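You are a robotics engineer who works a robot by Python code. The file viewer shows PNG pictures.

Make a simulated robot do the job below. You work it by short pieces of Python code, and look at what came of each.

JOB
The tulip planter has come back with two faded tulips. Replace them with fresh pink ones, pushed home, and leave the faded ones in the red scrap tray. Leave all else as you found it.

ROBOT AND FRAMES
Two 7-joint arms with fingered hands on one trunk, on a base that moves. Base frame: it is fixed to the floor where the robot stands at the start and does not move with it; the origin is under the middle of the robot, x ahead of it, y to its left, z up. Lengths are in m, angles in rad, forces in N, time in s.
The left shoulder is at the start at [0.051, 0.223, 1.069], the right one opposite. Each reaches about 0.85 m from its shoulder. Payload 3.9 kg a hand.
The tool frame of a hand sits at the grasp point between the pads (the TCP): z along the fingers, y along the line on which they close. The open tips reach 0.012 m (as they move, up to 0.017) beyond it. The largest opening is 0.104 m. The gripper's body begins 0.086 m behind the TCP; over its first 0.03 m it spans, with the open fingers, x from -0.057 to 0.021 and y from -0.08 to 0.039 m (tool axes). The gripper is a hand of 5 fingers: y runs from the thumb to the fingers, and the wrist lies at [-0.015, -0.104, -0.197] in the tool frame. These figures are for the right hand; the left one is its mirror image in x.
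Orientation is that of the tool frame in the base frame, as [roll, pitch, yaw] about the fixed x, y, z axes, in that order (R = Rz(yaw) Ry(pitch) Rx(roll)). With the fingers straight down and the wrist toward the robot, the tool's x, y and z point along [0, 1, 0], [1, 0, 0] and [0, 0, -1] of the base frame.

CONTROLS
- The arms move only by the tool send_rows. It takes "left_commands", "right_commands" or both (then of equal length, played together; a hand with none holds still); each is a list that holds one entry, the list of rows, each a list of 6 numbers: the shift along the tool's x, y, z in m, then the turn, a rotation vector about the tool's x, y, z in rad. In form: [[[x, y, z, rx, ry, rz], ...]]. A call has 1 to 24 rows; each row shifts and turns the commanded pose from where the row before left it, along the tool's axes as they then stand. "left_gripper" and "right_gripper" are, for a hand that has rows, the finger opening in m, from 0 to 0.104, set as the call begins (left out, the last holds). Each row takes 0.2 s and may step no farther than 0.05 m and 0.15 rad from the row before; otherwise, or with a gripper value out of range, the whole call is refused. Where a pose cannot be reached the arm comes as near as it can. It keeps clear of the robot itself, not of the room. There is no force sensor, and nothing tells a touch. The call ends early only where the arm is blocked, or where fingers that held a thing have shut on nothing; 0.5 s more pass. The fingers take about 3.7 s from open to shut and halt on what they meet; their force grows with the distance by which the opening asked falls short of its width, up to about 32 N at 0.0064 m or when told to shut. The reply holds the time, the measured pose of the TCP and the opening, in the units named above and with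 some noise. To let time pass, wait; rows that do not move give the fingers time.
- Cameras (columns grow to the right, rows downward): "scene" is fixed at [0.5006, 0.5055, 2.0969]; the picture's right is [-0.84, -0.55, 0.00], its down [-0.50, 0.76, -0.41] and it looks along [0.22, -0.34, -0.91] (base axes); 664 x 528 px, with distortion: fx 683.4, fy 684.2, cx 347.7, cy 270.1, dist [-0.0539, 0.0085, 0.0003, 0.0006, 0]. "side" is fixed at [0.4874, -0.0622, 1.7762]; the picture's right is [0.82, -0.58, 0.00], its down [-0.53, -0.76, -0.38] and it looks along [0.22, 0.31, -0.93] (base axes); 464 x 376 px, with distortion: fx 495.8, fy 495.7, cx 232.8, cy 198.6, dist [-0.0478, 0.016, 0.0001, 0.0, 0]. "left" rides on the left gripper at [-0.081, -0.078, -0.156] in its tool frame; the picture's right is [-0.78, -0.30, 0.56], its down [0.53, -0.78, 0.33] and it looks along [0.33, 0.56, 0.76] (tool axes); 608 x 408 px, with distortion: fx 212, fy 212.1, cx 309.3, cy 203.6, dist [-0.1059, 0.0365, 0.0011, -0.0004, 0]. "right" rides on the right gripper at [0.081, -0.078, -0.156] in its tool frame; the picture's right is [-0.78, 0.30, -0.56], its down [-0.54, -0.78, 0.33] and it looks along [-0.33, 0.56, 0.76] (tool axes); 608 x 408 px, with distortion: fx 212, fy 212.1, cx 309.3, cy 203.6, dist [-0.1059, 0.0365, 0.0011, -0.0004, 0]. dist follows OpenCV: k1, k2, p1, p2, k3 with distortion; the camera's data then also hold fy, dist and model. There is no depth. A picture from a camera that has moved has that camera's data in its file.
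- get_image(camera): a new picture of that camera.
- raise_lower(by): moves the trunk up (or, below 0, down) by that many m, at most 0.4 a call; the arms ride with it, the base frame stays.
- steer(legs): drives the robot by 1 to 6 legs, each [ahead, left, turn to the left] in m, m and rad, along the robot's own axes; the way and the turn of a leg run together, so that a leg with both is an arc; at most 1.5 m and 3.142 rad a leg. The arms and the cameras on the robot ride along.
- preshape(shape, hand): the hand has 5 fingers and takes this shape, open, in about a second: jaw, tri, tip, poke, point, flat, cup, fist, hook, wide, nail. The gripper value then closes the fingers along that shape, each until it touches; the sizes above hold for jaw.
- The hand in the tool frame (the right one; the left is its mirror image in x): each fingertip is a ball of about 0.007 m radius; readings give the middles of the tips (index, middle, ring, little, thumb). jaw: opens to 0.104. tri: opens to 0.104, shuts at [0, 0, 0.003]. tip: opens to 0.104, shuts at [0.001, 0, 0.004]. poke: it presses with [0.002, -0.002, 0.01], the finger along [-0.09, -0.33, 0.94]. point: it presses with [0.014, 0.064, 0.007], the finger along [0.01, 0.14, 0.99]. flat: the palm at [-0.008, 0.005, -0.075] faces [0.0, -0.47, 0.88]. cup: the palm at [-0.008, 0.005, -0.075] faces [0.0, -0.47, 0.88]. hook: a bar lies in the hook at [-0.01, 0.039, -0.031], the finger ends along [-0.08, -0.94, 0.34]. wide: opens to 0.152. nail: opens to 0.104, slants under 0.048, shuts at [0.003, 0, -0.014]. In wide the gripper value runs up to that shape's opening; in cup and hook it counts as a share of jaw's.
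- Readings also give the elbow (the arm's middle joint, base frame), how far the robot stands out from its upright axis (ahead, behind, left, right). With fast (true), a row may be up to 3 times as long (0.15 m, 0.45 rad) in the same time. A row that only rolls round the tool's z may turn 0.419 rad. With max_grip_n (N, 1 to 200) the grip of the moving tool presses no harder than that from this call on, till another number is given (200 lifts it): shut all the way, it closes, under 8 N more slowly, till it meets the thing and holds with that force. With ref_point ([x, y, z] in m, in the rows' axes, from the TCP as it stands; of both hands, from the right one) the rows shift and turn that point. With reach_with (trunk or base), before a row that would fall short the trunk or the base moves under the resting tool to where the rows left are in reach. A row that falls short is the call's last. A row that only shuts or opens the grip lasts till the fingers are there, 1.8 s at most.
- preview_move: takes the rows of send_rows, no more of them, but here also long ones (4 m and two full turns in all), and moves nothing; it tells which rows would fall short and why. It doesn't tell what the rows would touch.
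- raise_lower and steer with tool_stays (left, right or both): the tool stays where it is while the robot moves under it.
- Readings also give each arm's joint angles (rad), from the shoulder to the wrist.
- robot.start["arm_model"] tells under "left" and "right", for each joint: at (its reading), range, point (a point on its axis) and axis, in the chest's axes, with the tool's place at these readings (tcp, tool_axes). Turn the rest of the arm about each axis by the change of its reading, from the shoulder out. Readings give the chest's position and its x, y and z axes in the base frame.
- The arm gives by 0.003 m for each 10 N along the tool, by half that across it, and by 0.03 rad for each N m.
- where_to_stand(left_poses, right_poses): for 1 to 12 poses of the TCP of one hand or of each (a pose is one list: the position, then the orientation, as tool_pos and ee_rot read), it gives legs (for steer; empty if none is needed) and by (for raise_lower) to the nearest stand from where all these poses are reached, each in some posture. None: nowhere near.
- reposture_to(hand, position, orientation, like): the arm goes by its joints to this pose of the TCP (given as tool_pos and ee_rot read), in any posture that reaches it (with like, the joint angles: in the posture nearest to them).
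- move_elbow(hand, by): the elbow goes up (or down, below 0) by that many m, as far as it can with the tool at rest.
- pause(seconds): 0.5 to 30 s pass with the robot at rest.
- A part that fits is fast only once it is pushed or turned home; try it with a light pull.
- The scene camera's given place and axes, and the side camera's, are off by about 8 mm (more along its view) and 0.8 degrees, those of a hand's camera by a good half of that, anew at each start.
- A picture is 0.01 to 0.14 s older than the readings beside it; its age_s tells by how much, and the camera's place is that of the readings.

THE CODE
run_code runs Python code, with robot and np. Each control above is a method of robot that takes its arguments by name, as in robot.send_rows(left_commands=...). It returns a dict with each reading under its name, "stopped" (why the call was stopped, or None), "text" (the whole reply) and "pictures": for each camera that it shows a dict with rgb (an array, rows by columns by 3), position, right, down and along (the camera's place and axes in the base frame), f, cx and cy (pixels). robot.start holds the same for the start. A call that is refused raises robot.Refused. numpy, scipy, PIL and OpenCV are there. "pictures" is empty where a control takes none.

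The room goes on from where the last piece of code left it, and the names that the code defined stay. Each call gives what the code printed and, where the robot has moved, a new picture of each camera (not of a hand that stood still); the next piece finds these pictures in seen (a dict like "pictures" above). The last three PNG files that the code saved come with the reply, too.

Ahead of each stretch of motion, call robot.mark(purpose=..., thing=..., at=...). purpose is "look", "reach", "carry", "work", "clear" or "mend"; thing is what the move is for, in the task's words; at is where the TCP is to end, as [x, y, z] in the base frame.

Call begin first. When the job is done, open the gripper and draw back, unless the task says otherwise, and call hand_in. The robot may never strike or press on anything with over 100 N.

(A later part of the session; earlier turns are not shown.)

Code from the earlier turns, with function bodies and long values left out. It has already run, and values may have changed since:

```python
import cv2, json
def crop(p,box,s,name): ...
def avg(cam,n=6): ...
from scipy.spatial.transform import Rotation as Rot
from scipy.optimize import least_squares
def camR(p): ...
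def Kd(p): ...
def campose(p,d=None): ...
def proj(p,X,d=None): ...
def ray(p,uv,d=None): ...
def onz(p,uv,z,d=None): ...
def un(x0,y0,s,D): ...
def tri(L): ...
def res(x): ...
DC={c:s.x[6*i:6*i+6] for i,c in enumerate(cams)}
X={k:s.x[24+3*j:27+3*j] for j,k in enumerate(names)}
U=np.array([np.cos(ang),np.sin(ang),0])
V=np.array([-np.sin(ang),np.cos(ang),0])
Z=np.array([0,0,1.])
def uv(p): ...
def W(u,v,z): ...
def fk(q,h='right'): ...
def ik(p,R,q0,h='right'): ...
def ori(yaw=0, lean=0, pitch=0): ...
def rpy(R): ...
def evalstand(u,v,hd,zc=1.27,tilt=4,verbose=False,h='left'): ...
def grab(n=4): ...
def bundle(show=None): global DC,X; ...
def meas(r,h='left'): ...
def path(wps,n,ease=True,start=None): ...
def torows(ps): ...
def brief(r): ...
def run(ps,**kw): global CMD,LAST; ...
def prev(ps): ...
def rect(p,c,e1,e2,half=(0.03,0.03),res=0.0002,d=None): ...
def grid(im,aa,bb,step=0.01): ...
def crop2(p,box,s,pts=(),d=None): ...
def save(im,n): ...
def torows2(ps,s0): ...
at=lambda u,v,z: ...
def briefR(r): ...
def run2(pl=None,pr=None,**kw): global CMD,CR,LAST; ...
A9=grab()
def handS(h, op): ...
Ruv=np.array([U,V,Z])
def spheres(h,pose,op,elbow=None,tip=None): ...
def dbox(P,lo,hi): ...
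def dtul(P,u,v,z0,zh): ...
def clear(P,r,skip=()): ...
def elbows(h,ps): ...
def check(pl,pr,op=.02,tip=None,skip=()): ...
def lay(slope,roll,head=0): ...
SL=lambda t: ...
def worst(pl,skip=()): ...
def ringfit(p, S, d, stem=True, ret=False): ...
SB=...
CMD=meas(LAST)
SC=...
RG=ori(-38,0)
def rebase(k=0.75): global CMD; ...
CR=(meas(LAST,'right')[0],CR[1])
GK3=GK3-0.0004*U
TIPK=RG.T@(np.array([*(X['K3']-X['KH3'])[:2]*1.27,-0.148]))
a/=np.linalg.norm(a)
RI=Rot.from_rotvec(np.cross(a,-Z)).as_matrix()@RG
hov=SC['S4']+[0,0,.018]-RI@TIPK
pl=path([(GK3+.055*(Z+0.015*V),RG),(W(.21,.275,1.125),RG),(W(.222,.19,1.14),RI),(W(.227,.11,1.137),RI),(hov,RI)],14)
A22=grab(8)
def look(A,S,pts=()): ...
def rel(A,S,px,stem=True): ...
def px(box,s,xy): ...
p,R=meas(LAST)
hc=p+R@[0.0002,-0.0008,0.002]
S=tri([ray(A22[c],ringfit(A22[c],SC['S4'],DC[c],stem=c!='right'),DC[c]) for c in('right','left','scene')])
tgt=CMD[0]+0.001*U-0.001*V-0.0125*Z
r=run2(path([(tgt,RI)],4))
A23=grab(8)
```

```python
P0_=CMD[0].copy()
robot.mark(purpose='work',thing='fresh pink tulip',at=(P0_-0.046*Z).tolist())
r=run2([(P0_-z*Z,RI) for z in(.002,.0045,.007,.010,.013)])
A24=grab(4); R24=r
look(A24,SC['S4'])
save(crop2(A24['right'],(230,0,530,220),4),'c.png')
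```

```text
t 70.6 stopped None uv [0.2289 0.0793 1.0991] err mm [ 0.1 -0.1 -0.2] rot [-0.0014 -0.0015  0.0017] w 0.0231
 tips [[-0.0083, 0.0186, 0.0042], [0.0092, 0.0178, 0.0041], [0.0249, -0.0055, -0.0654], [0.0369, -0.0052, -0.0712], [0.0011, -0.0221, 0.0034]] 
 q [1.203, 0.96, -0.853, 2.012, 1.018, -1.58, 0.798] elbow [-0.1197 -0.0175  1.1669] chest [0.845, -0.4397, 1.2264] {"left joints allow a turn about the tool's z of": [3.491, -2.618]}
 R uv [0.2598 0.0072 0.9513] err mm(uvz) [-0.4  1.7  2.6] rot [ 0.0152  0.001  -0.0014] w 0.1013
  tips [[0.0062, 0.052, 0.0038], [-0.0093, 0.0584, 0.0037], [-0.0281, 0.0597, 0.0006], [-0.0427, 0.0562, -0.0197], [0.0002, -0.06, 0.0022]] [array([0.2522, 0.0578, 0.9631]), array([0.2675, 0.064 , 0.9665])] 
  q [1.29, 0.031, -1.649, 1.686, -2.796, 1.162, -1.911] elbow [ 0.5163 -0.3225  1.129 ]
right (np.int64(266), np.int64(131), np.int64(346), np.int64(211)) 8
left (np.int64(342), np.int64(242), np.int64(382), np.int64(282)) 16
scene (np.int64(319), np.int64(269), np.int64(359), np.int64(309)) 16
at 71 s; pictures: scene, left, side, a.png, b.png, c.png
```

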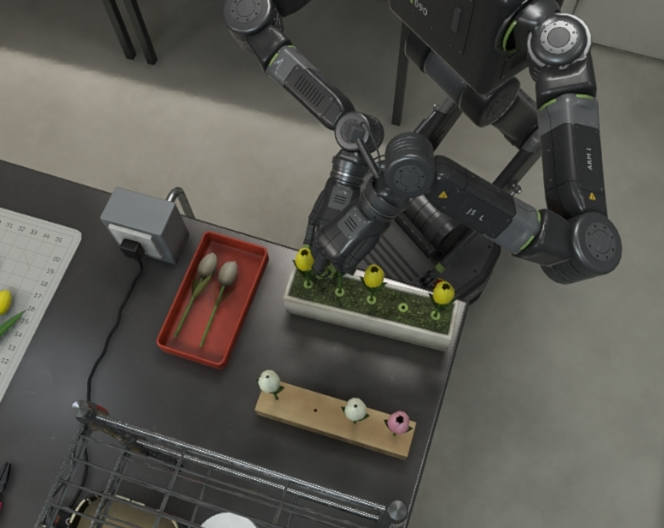

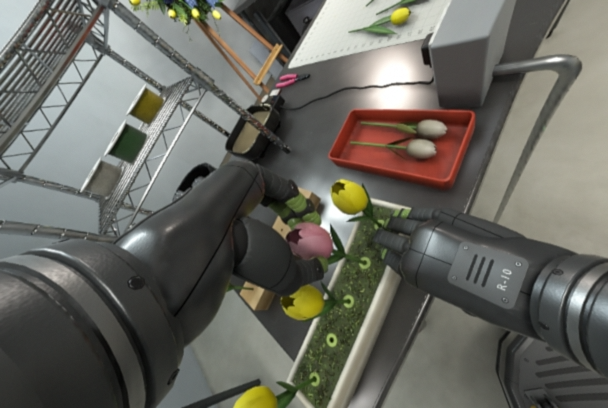

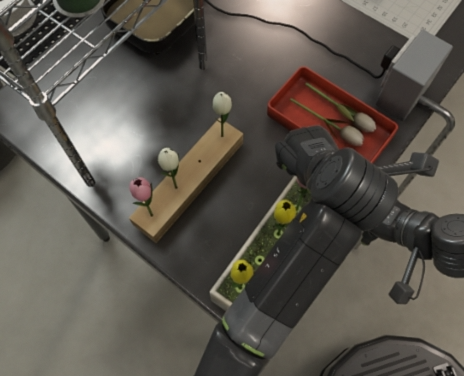

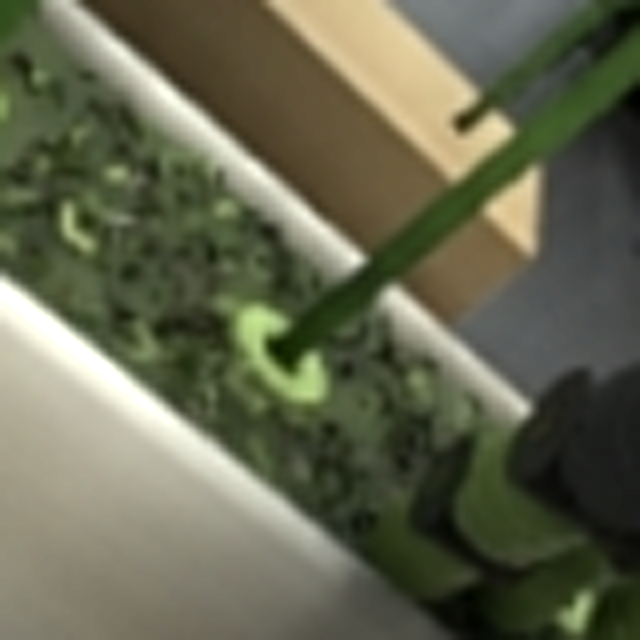

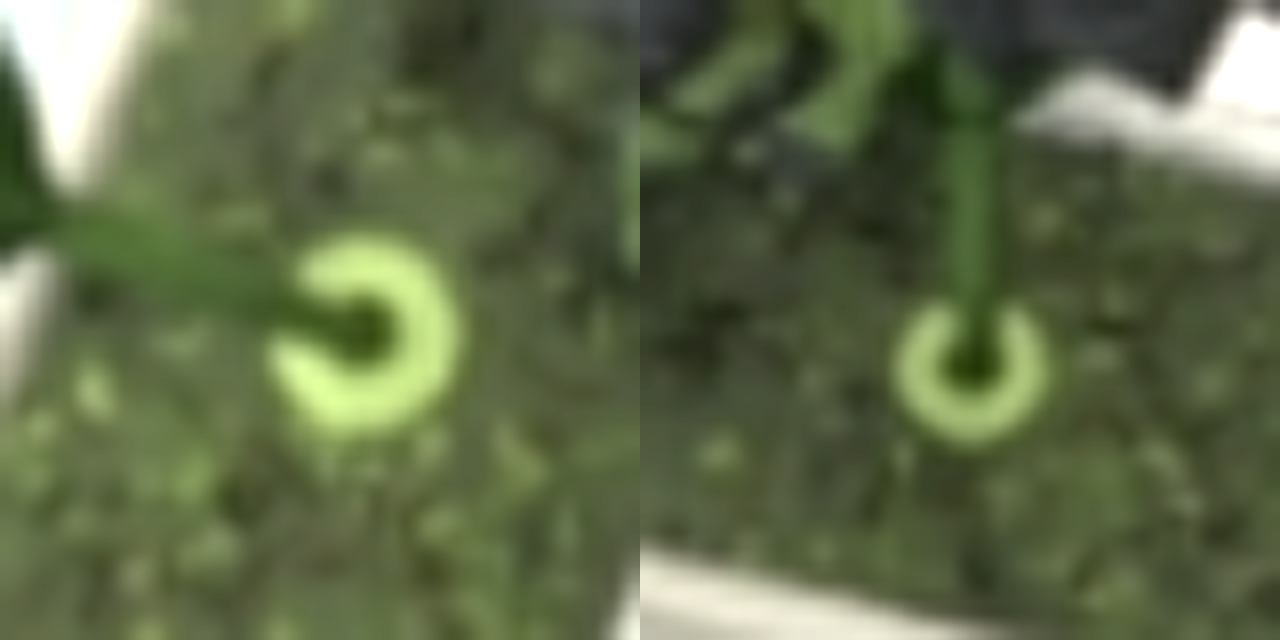

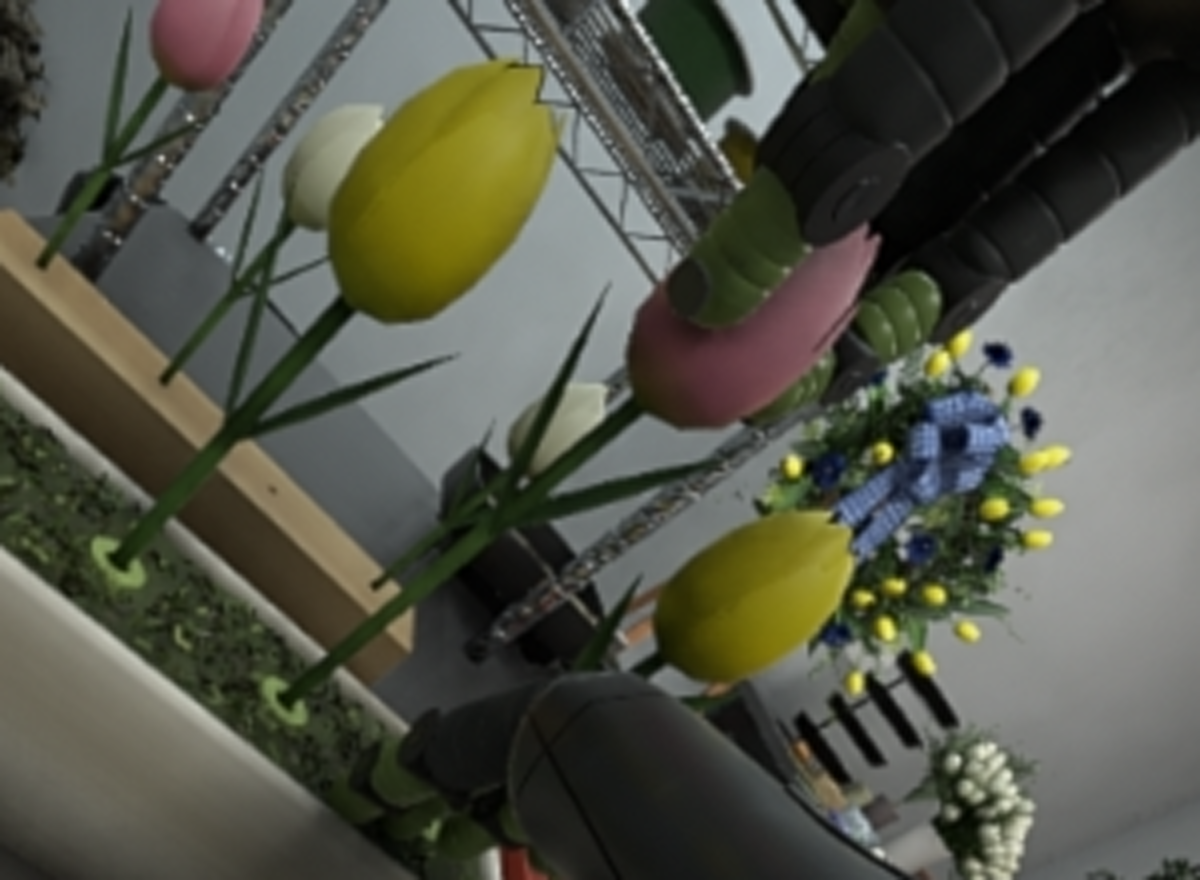

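```python
P1=CMD[0].copy(); lat=-0.0008*U+0.0009*V
zs=[1.095,1.088,1.081,1.076,1.072,1.069,1.067,1.065,1.065]
r=run2([(np.r_[(P1+lat*min(1,(i+1)/3))[:2],z],RI) for i,z in enumerate(zs)])
A25=grab(6); R25=r
def profile(p,S,cam='right',half=(0.03,0.075)):
    d=DC[cam]; C=ringfit(p,S,d); c,w=ray(p,C,d); S2_=tri([(c,w),(S,Z)]); S2_=c+w*((S2_-c)@w)
    e1=np.cross(w,Z); e1/=np.linalg.norm(e1)
    im,aa,bb=rect(p,S2_+[0,0,.06],e1,Z,half,res=0.00015,d=d)
    return grid(np.clip(im*1.5,0,255).astype(np.uint8),aa,bb)
save(np.hstack([profile(A9['right'],SB['S4']),profile(A25['right'],SC['S4']),profile(A25['right'],SC['S3'])]),'c.png')
```

```text
t 72.8 stopped None uv [0.2293 0.0801 1.0693] err mm [1.3 0.2 4.3] rot [ 0.0017 -0.0017  0.0027] w 0.0238
 tips [[-0.0077, 0.0186, 0.0041], [0.0092, 0.0178, 0.0041], [0.0249, -0.0055, -0.0654], [0.0369, -0.0052, -0.0712], [0.0011, -0.0221, 0.0034]] 
 q [1.126, 0.979, -0.869, 2.028, 0.962, -1.51, 0.812] elbow [-0.1291 -0.023   1.1547] chest [0.8443, -0.4409, 1.2257] {"left joints allow a turn about the tool's z of": [3.491, -2.269]}
 R uv [0.2598 0.0068 0.9513] err mm(uvz) [-0.4  1.3  2.6] rot [ 0.0152  0.001  -0.0014] w 0.1012
  tips [[0.0062, 0.052, 0.0038], [-0.0093, 0.0584, 0.0037], [-0.0281, 0.0597, 0.0006], [-0.0427, 0.0562, -0.0197], [0.0002, -0.06, 0.0022]] [array([0.2522, 0.0574, 0.9631]), array([0.2674, 0.0636, 0.9665])] 
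  q [1.29, 0.031, -1.649, 1.682, -2.796, 1.161, -1.913] elbow [ 0.5163 -0.3225  1.129 ]
at 73 s; pictures: scene, left, side, c.png
```

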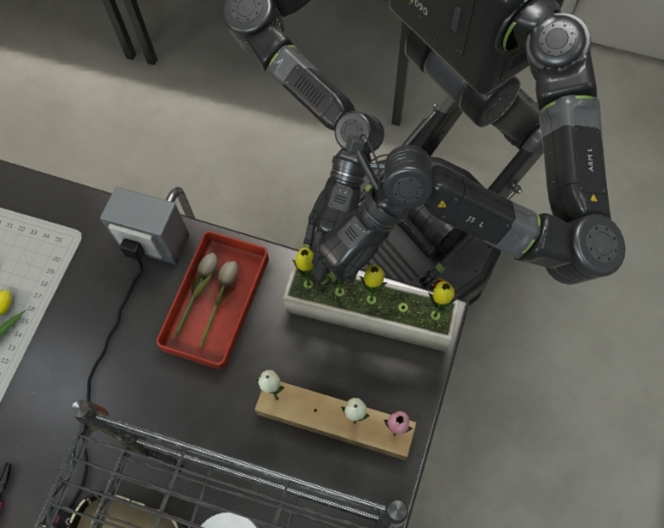

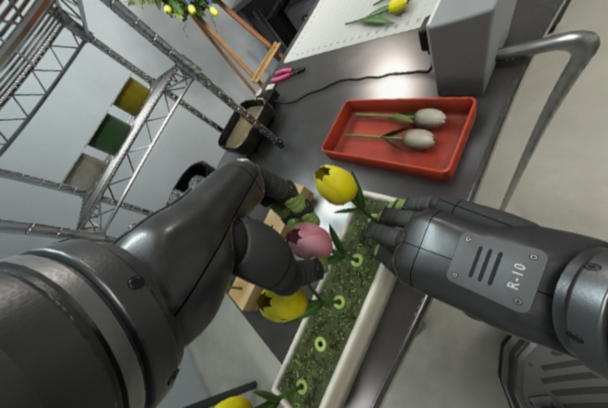

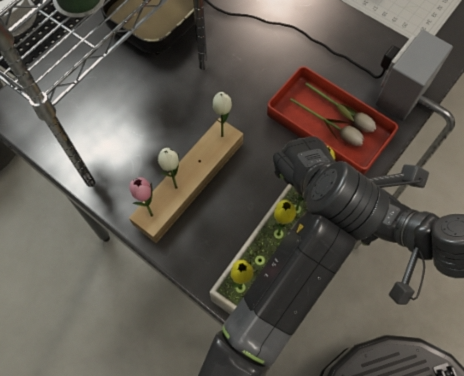

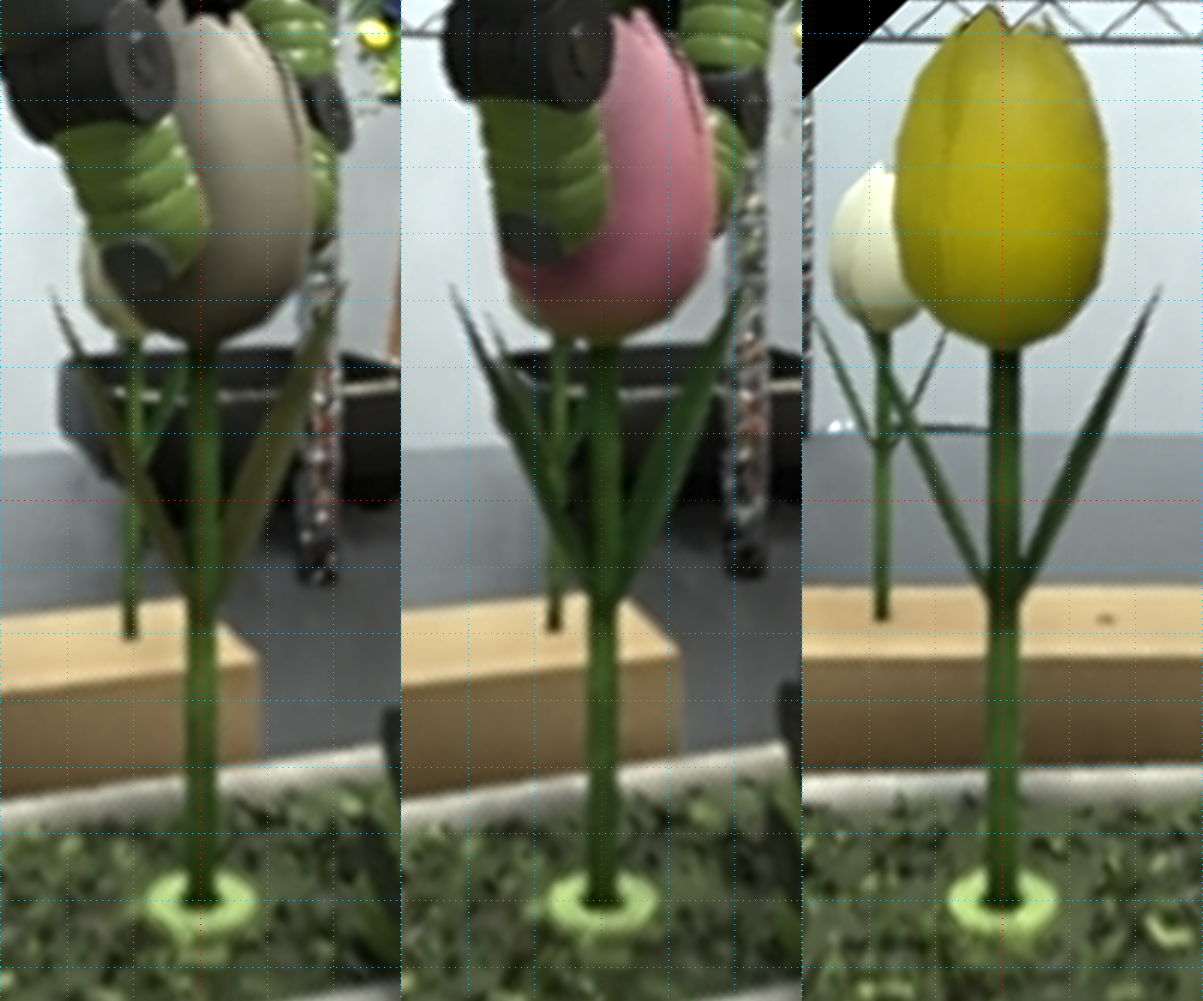

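```python
P2=CMD[0].copy()
robot.mark(purpose='work',thing='fresh pink tulip',at=[float(P2[0]),float(P2[1]),1.0713])
r=run2([(np.r_[P2[:2],z],RI) for z in(1.068,1.070,1.0713)])
A26=grab(6); R26=r
save(np.hstack([profile(A25['right'],SC['S4']),profile(A26['right'],SC['S4']),profile(A26['right'],SC['S3'])]),'c.png')
def shift(a,b,c,h):
    x,y=int(c[0]),int(c[1]); f=lambda p:cv2.cvtColor(p['rgb'],cv2.COLOR_RGB2GRAY)
    q,stt,_=cv2.calcOpticalFlowPyrLK(f(a),f(b),np.array([[[x,y]]],np.float32),None,winSize=(2*h+1,2*h+1),maxLevel=1); return q[0,0]-[x,y]
for n,q in(('ring',SC['S4']),('fork',SC['S4']+.048*Z),('base',SC['S4']+.084*Z),('thumb',SC['S4']+.11*Z),('ring3',SC['S3']),('base3',SC['S3']+.084*Z)):
    print(n,shift(A25['right'],A26['right'],proj(A25['right'],q,DC['right']),7))
```

```text
t 73.7 stopped None uv [0.2287 0.0801 1.07  ] err mm [ 0.7  0.  -1.3] rot [-0.002  -0.0002  0.0017] w 0.0237
 tips [[-0.0077, 0.0186, 0.0041], [0.0092, 0.0178, 0.0041], [0.0249, -0.0055, -0.0654], [0.0369, -0.0052, -0.0712], [0.0011, -0.0221, 0.0034]] 
 q [1.131, 0.977, -0.869, 2.028, 0.967, -1.518, 0.812] elbow [-0.1295 -0.0199  1.1522] chest [0.8458, -0.4399, 1.2255] {"left joints allow a turn about the tool's z of": [3.491, -2.443]}
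 R uv [0.2597 0.0071 0.9511] err mm(uvz) [-0.5  1.7  2.4] rot [0.0152 0.001  0.0006] w 0.101
  tips [[0.0062, 0.052, 0.0038], [-0.0093, 0.0584, 0.0037], [-0.0281, 0.0597, 0.0006], [-0.0427, 0.0562, -0.0197], [0.0002, -0.06, 0.0022]] [array([0.252 , 0.0577, 0.9629]), array([0.2672, 0.0639, 0.9663])] 
  q [1.29, 0.031, -1.649, 1.684, -2.796, 1.161, -1.913] elbow [ 0.5163 -0.3225  1.129 ]
ring [0.1756 0.1149]
fork [0.2325 0.0106]
base [ 0.2112 -0.0555]
thumb [ 0.3475 -1.305 ]
ring3 [0.1118 0.0684]
base3 [ 0.2992 -0.1924]
at 74 s; pictures: scene, side, c.png
```

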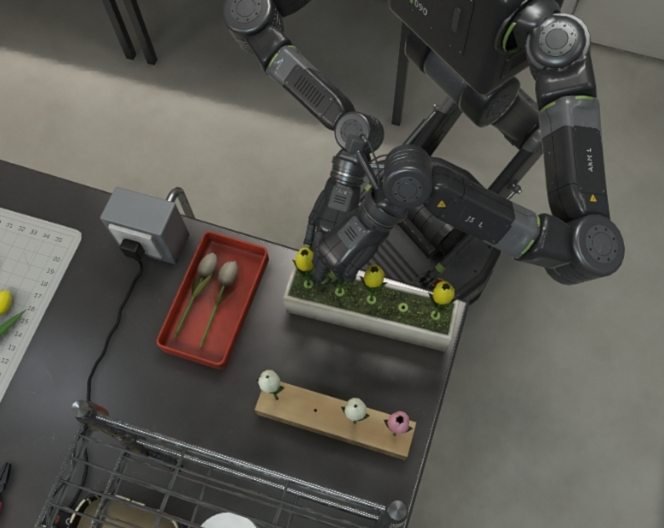

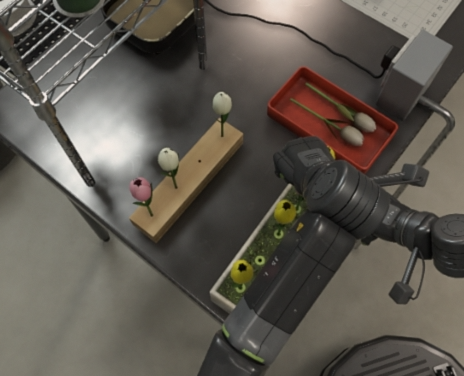

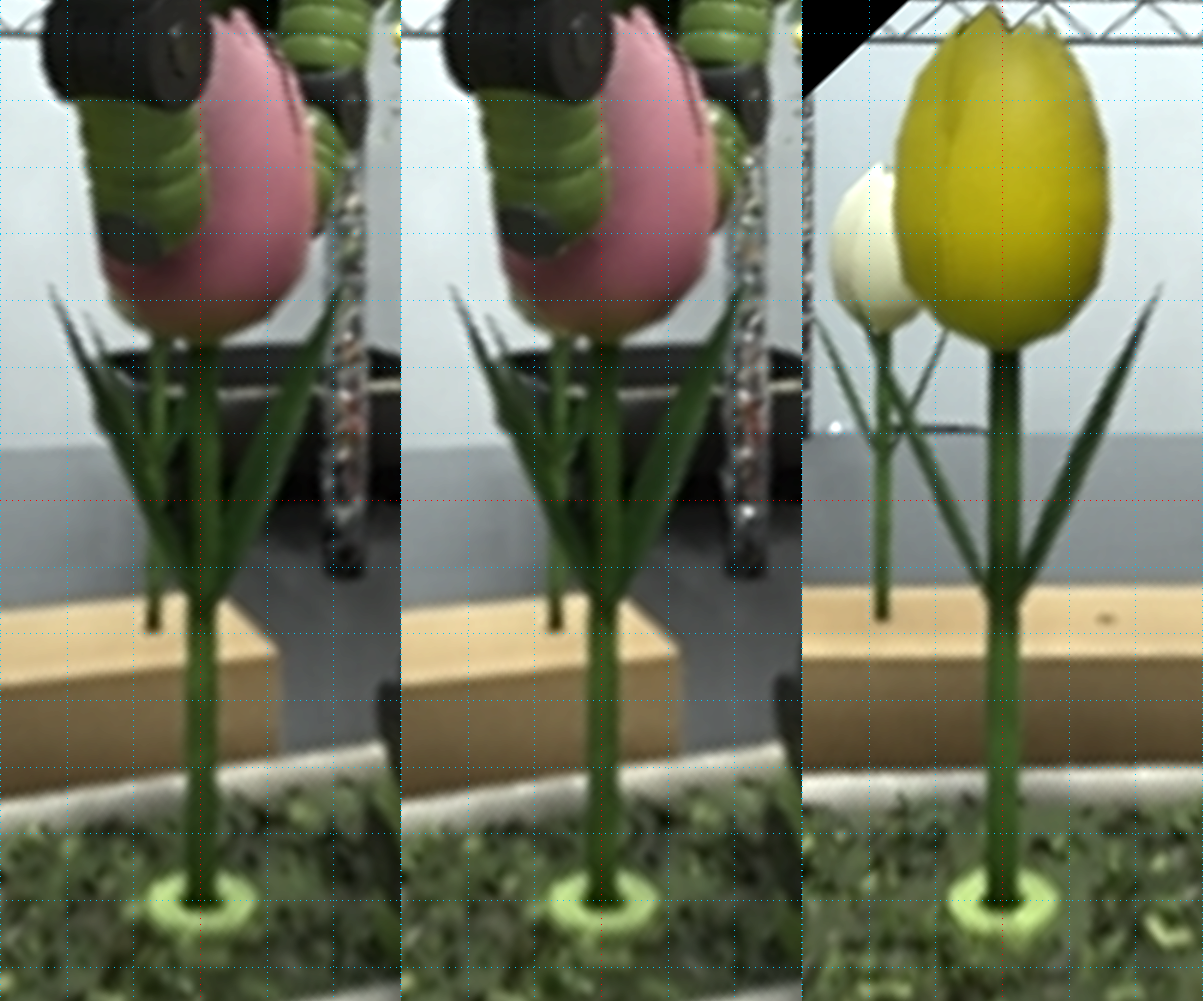

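```python
r=run2([(np.r_[P2[:2],1.0723],RI)])
A27=grab(6); R27=r
for n,q in(('ring',SC['S4']),('fork',SC['S4']+.048*Z),('base',SC['S4']+.084*Z),('thumb',SC['S4']+.11*Z),('ring3',SC['S3']),('base3',SC['S3']+.084*Z),('base5',SC['S5']+.084*Z)):
    print(n,shift(A25['right'],A27['right'],proj(A25['right'],q,DC['right']),7))
```

```text
t 74.3 stopped None uv [0.2287 0.0788 1.0718] err mm [ 1.1 -1.2 -0.5] rot [-0.0001 -0.0009  0.0017] w 0.0237
 tips [[-0.0077, 0.0186, 0.0041], [0.0092, 0.0178, 0.0041], [0.0249, -0.0055, -0.0654], [0.0369, -0.0052, -0.0712], [0.0011, -0.0221, 0.0034]] 
 q [1.134, 0.976, -0.867, 2.026, 0.97, -1.522, 0.81] elbow [-0.1291 -0.0199  1.1518] chest [0.8458, -0.44, 1.2256] {"left joints allow a turn about the tool's z of": [3.491, -2.443]}
 R uv [0.2596 0.0071 0.9514] err mm(uvz) [-0.6  1.6  2.7] rot [0.0152 0.001  0.0006] w 0.1013
  tips [[0.0063, 0.0529, 0.0055], [-0.0093, 0.0584, 0.0037], [-0.0281, 0.0597, 0.0006], [-0.0427, 0.0562, -0.0197], [0.0002, -0.06, 0.0022]] [array([0.2519, 0.059 , 0.9618]), array([0.2671, 0.0639, 0.9666])] 
  q [1.29, 0.031, -1.649, 1.686, -2.796, 1.162, -1.911] elbow [ 0.5163 -0.3225  1.129 ]
ring [0.0549 0.4454]
fork [ 0.3419 -0.1354]
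base [ 0.1623 -0.2372]
thumb [ 1.0745 -3.2216]
ring3 [0.006 0.437]
base3 [0.2065 0.3144]
base5 [0.205  0.2955]
at 74 s; pictures: scene, side
```

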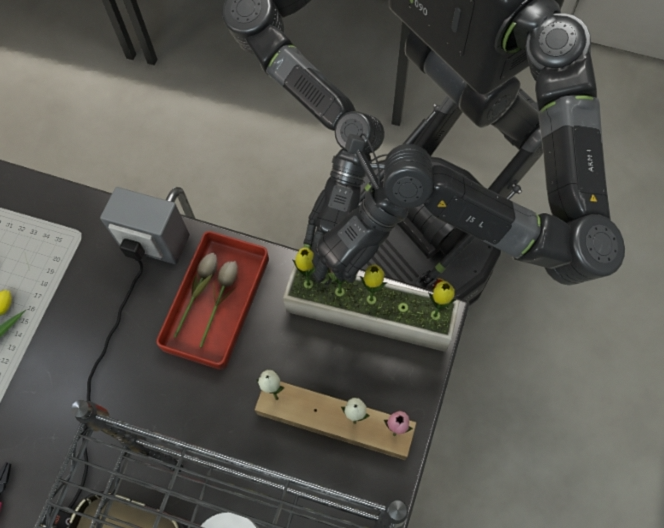

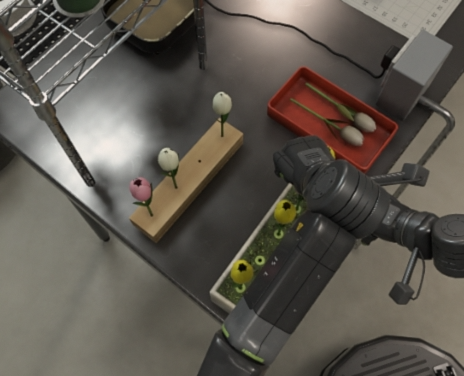

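```python
save(np.hstack([profile(A['right'],SC['S4']) for A in(A25,A26,A27)]),'c.png')
def pinkm(p,box):
    x0,y0,x1,y1=box; a=cv2.resize(p['rgb'][y0:y1,x0:x1],None,fx=4,fy=4,interpolation=cv2.INTER_CUBIC).astype(float); m=(a[...,0]-a[...,1])>18
    ys,xs=np.nonzero(m); return np.array([xs.mean()/4+x0,ys.mean()/4+y0,m.sum()/16])
for A in(A22,A24,A25,A26,A27): print(pinkm(A['left'],(280,215,340,265)))
save(np.hstack([crop2(A['right'],(335,60,425,160),6) for A in(A26,A27)]),'a.png')
```

```text
[ 310.7635  240.1899 1235.75  ]
[ 309.8108  240.2274 1256.625 ]
[ 310.1602  240.3874 1200.0625]
[ 310.3276  240.5508 1207.9375]
[ 310.3343  240.4805 1202.1875]
at 74 s; pictures: c.png, a.png
```

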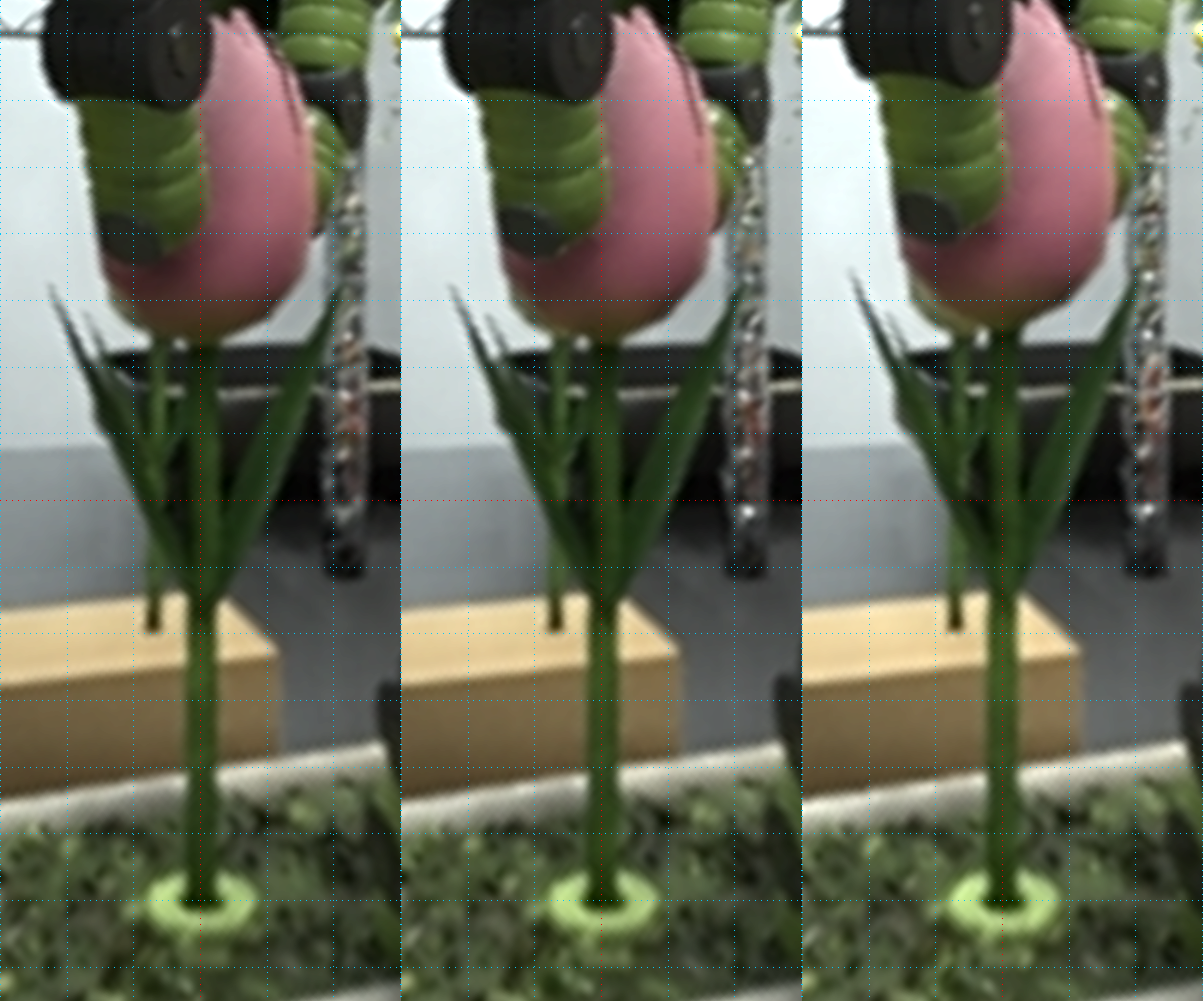

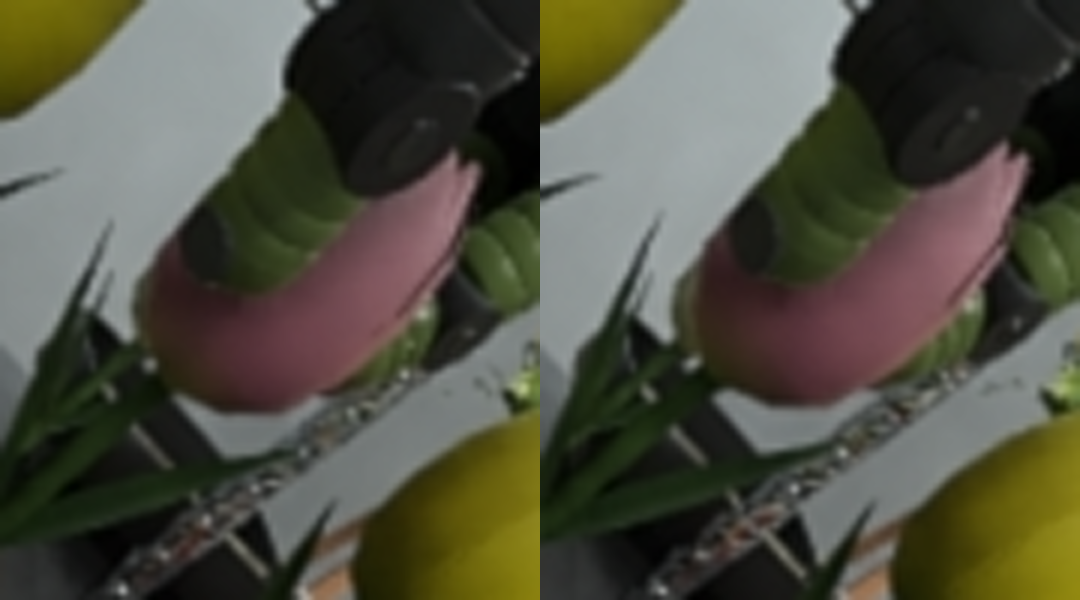

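```python
top=P0_-0.0005*U+0.0003*V-0.001*Z
robot.mark(purpose='mend',thing='fresh pink tulip',at=top.tolist())
r=run2(path([(top,RI)],6))
A28=grab(6); R28=r
look(A28,SC['S4'])
```

```text
t 75.7 stopped None uv [0.228  0.0784 1.1109] err mm [ 0.  -1.3 -0.4] rot [-0.0035  0.0014  0.0017] w 0.0237
 tips [[-0.0077, 0.0186, 0.0041], [0.0092, 0.0178, 0.0041], [0.0249, -0.0055, -0.0654], [0.0369, -0.0052, -0.0712], [0.0011, -0.0221, 0.0034]] 
 q [1.241, 0.96, -0.86, 2.002, 1.044, -1.597, 0.796] elbow [-0.12   -0.0145  1.1718] chest [0.8458, -0.4401, 1.2259] {"left joints allow a turn about the tool's z of": [3.316, -2.618]}
 R uv [0.2598 0.0071 0.9515] err mm(uvz) [-0.4  1.6  2.8] rot [ 0.0171  0.0016 -0.0012] w 0.1013
  tips [[0.0063, 0.0529, 0.0055], [-0.0093, 0.0584, 0.0037], [-0.0281, 0.0597, 0.0006], [-0.0427, 0.0562, -0.0197], [0.0002, -0.06, 0.0022]] [array([0.2522, 0.0591, 0.962 ]), array([0.2674, 0.0638, 0.9668])] 
  q [1.29, 0.031, -1.649, 1.684, -2.798, 1.161, -1.911] elbow [ 0.5163 -0.3225  1.129 ]
right (np.int64(266), np.int64(131), np.int64(346), np.int64(211)) 8
left (np.int64(345), np.int64(242), np.int64(385), np.int64(282)) 16
scene (np.int64(319), np.int64(269), np.int64(359), np.int64(309)) 16
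at 76 s; pictures: scene, left, side, a.png, b.png
```

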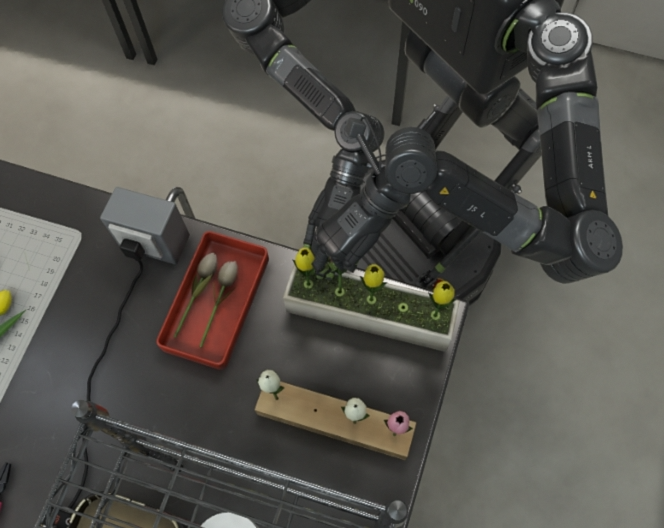

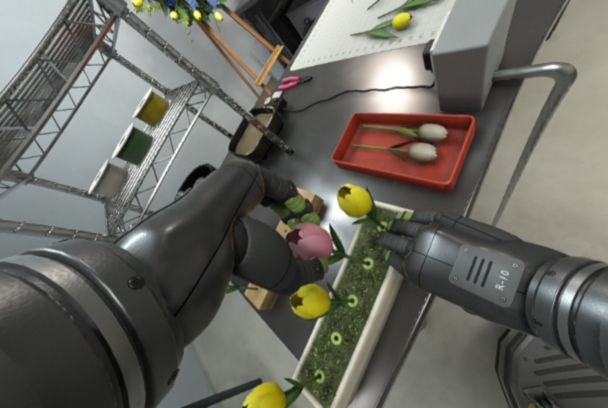

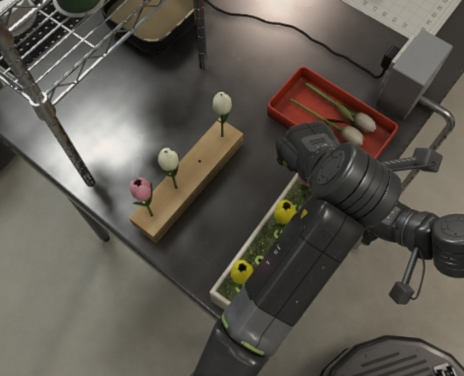

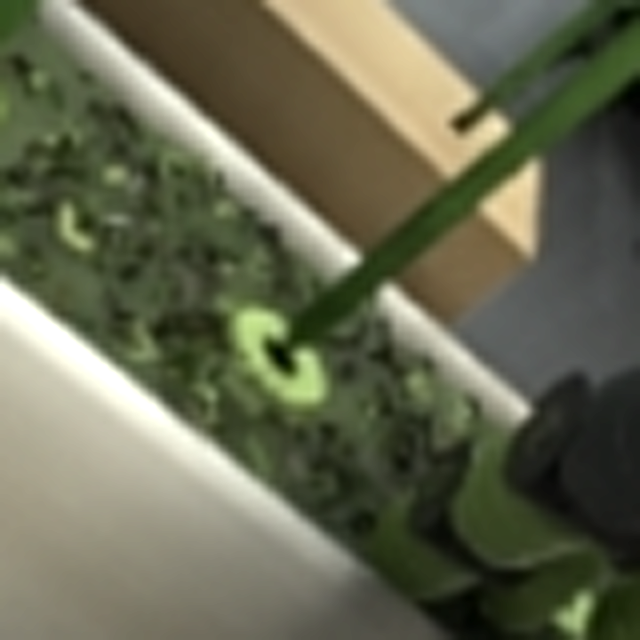

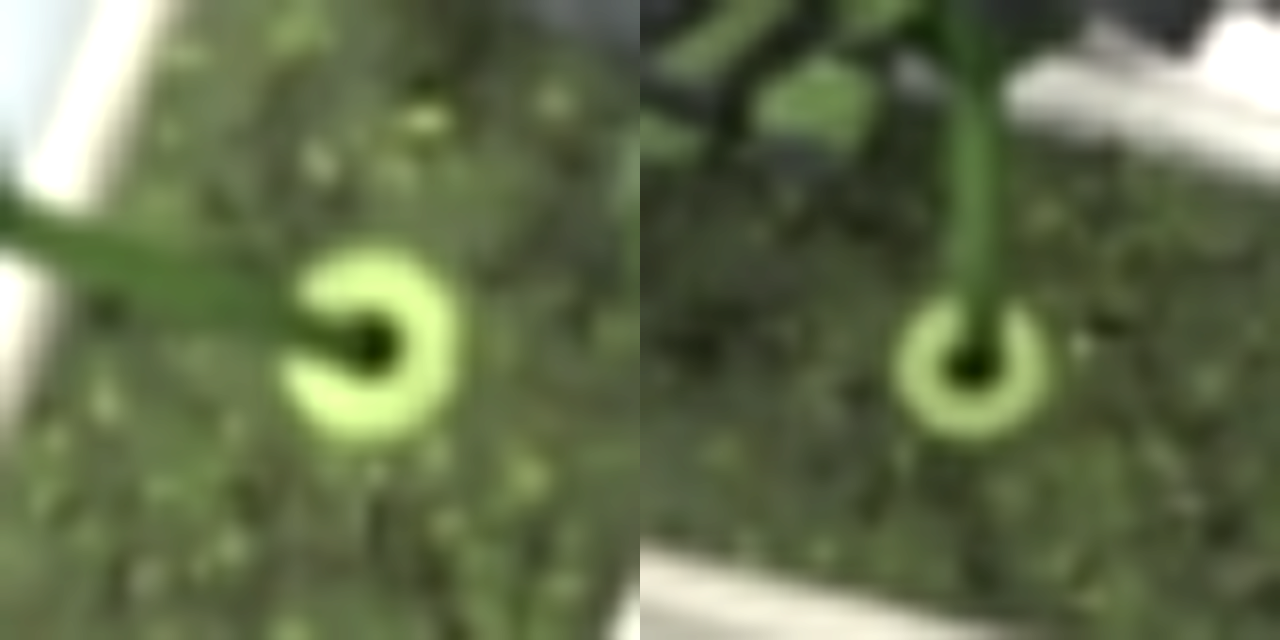

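```python
P1=CMD[0].copy()
robot.mark(purpose='work',thing='fresh pink tulip',at=[float(P1[0]),float(P1[1]),1.069])
r=run2([(P1+0.0003*(U+V)-z*Z,RI) for z in(.002,.005,.009)])
assert abs(meas(r)[0][2]-CMD[0][2])<0.0015
lat=0.0008*U+0.0015*V
zs=[1.096,1.087,1.079,1.073,1.069,1.066,1.0635,1.0635]
r=run2([(np.r_[(P1+lat*min(1,(i+1)/3))[:2],z],RI) for i,z in enumerate(zs)])
A29=grab(6); R29=r
save(np.hstack([profile(A['right'],SC['S4']) for A in(A25,A29)]+[profile(A29['right'],SC['S3'])]),'c.png')
```

```text
t 77.0 stopped None uv [0.2274 0.0793 1.1014] err mm [-1.  -1.1 -0.9] rot [-0.0035  0.0014  0.0017] w 0.0237
 tips [[-0.0077, 0.0186, 0.0041], [0.0092, 0.0178, 0.0041], [0.0249, -0.0055, -0.0654], [0.0369, -0.0052, -0.0712], [0.0011, -0.0221, 0.0034]] 
 q [1.216, 0.965, -0.867, 2.009, 1.026, -1.576, 0.799] elbow [-0.1249 -0.0168  1.1686] chest [0.8458, -0.44, 1.2259] {"left joints allow a turn about the tool's z of": [3.491, -2.618]}
 R uv [0.2597 0.007  0.9514] err mm(uvz) [-0.5  1.6  2.7] rot [0.0171 0.0016 0.0008] w 0.1013
  tips [[0.0063, 0.0529, 0.0055], [-0.0093, 0.0584, 0.0037], [-0.0281, 0.0597, 0.0006], [-0.0427, 0.0562, -0.0197], [0.0002, -0.06, 0.0022]] [array([0.252 , 0.059 , 0.9619]), array([0.2672, 0.0638, 0.9667])] 
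  q [1.29, 0.031, -1.649, 1.684, -2.798, 1.161, -1.911] elbow [ 0.5163 -0.3225  1.129 ]
t 78.8 stopped None uv [0.2286 0.0819 1.0682] err mm [-0.7  0.5  4.7] rot [ 0.0029 -0.0042  0.0037] w 0.0237
 tips [[-0.0082, 0.0175, 0.0039], [0.0092, 0.0178, 0.0041], [0.0249, -0.0055, -0.0654], [0.0369, -0.0052, -0.0712], [0.0011, -0.0221, 0.0034]] 
 q [1.138, 0.981, -0.887, 2.021, 0.963, -1.499, 0.815] elbow [-0.1309 -0.0206  1.1551] chest [0.8446, -0.4399, 1.226] {"left joints allow a turn about the tool's z of": [3.491, -2.443]}
 R uv [0.2599 0.0067 0.9513] err mm(uvz) [-0.3  1.2  2.6] rot [ 0.0171  0.0016 -0.0012] w 0.1013
  tips [[0.0063, 0.0529, 0.0055], [-0.0093, 0.0584, 0.0037], [-0.0281, 0.0597, 0.0006], [-0.0427, 0.0562, -0.0197], [0.0002, -0.06, 0.0022]] [array([0.2523, 0.0586, 0.9618]), array([0.2675, 0.0634, 0.9666])] 
  q [1.288, 0.031, -1.651, 1.682, -2.798, 1.161, -1.911] elbow [ 0.5163 -0.3225  1.129 ]
at 79 s; pictures: scene, left, side, c.png
```

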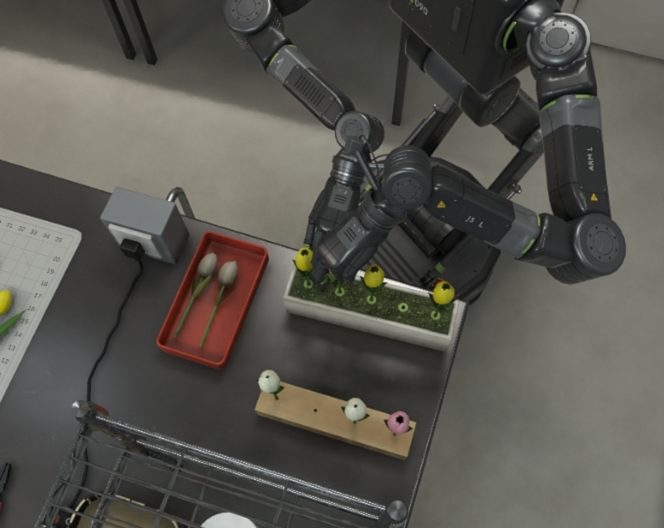

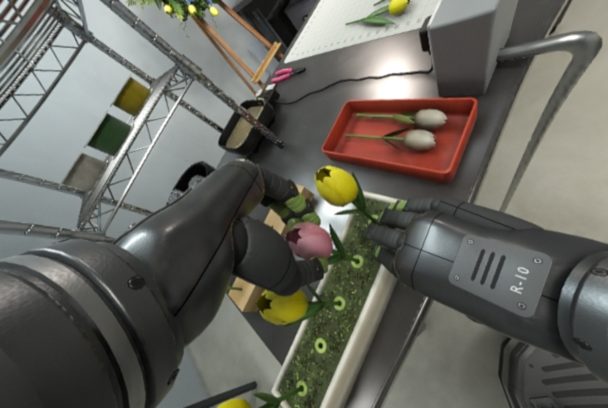

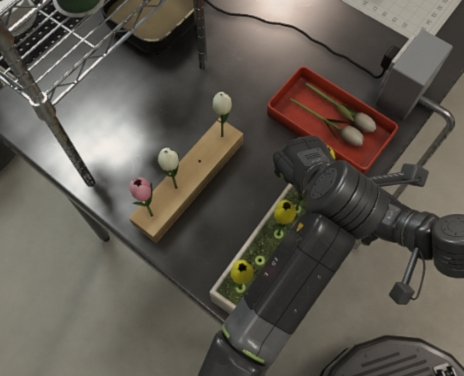

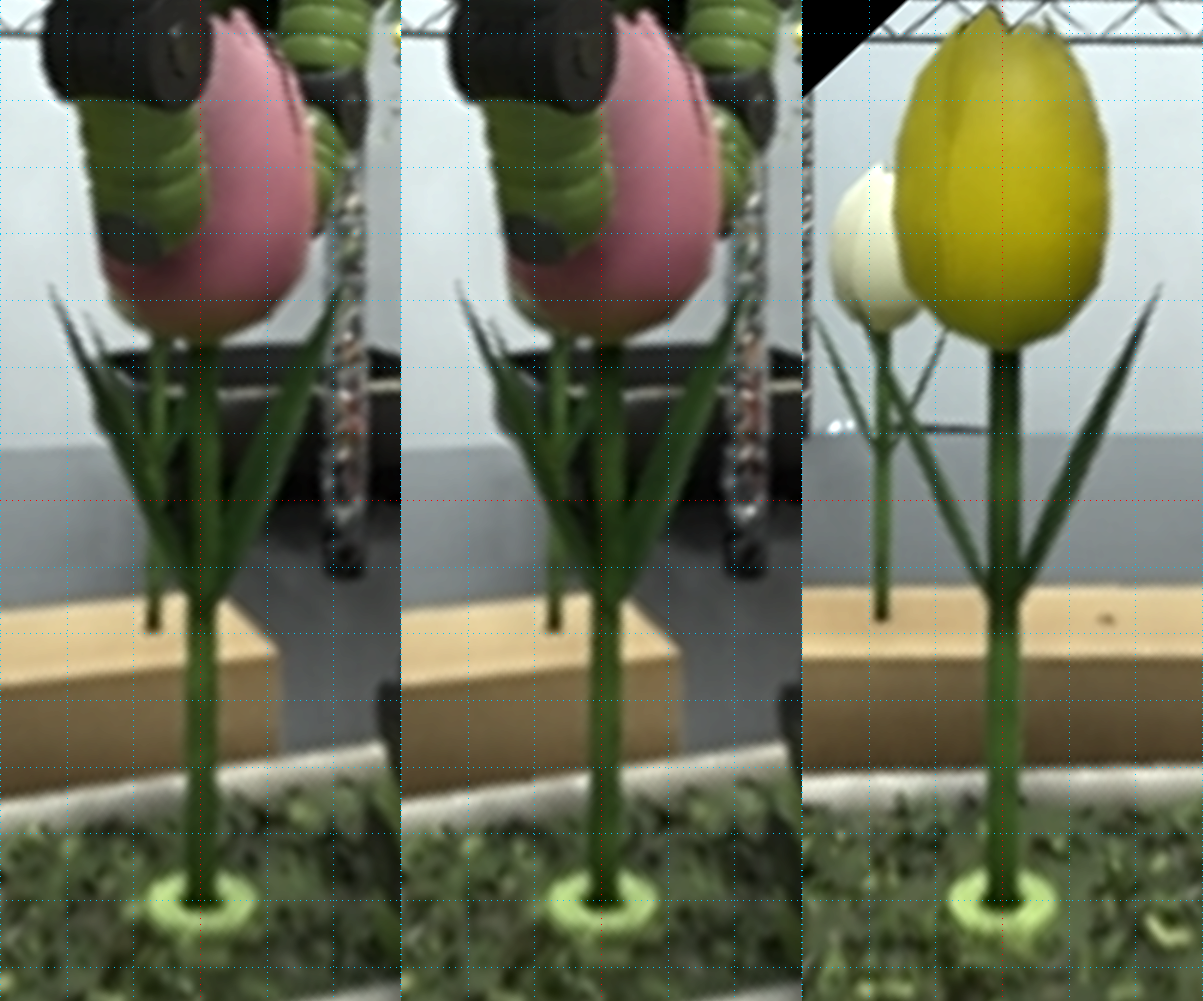

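```python
P2=CMD[0].copy()
robot.mark(purpose='work',thing='fresh pink tulip',at=[float(P2[0]),float(P2[1]),1.0735])
r=run2([CMD]*2+[(np.r_[(P2-0.0006*V)[:2],z],RI) for z in(1.066,1.068,1.0695,1.071,1.0723,1.0735)],path([(CR[0]+0.014*Z,CR[1])],3,start=CR))
A30=grab(6); R30=r
save(np.hstack([profile(A['right'],SC['S4']) for A in(A29,A30)]+[profile(A30['right'],SC['S3'])]),'c.png')
def socks(A,ks=('S2','S3','S4'),cs=('right','left','scene')):
    return {k:uv(tri([ray(A[c],ringfit(A[c],SC[k],DC[c]),DC[c]) for c in cs])) for k in ks}
print(socks(A29)); print(socks(A30))
```

```text
t 81.0 stopped None uv [0.2295 0.0807 1.0731] err mm [ 0.3  0.2 -0.4] rot [-0.0008 -0.0028  0.0027] w 0.0236
 tips [[-0.0082, 0.0175, 0.0039], [0.0092, 0.0178, 0.0041], [0.0249, -0.0055, -0.0654], [0.0369, -0.0052, -0.0712], [0.0011, -0.0221, 0.0034]] 
 q [1.15, 0.977, -0.881, 2.023, 0.977, -1.518, 0.813] elbow [-0.1298 -0.0185  1.1574] chest [0.8437, -0.4392, 1.2264] {"left joints allow a turn about the tool's z of": [3.491, -2.443], "right joints allow a turn about the tool's z of": [1.222, -0.873]}
 R uv [0.2603 0.0057 0.961 ] err mm(uvz) [ 0.1  0.2 -1.7] rot [ 0.0002 -0.0047 -0.0007] w 0.1035
  tips [[0.0054, 0.0579, 0.0031], [-0.0093, 0.0584, 0.0037], [-0.0281, 0.0597, 0.0006], [-0.0427, 0.0562, -0.0197], [-0.0001, -0.0589, 0.0017]] [array([0.2532, 0.0619, 0.9744]), array([0.2679, 0.0627, 0.9753])] 
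  q [1.312, 0.031, -1.637, 1.696, -2.754, 1.18, -1.927] elbow [ 0.5186 -0.3219  1.1353]
{'S2': array([0.1122, 0.0766, 0.9604]), 'S3': array([0.1699, 0.0786, 0.9603]), 'S4': array([0.2274, 0.0807, 0.9603])}
{'S2': array([0.1121, 0.0771, 0.96  ]), 'S3': array([0.1699, 0.0789, 0.9597]), 'S4': array([0.2277, 0.0811, 0.9597])}
at 81 s; pictures: scene, right, left, side, c.png
```

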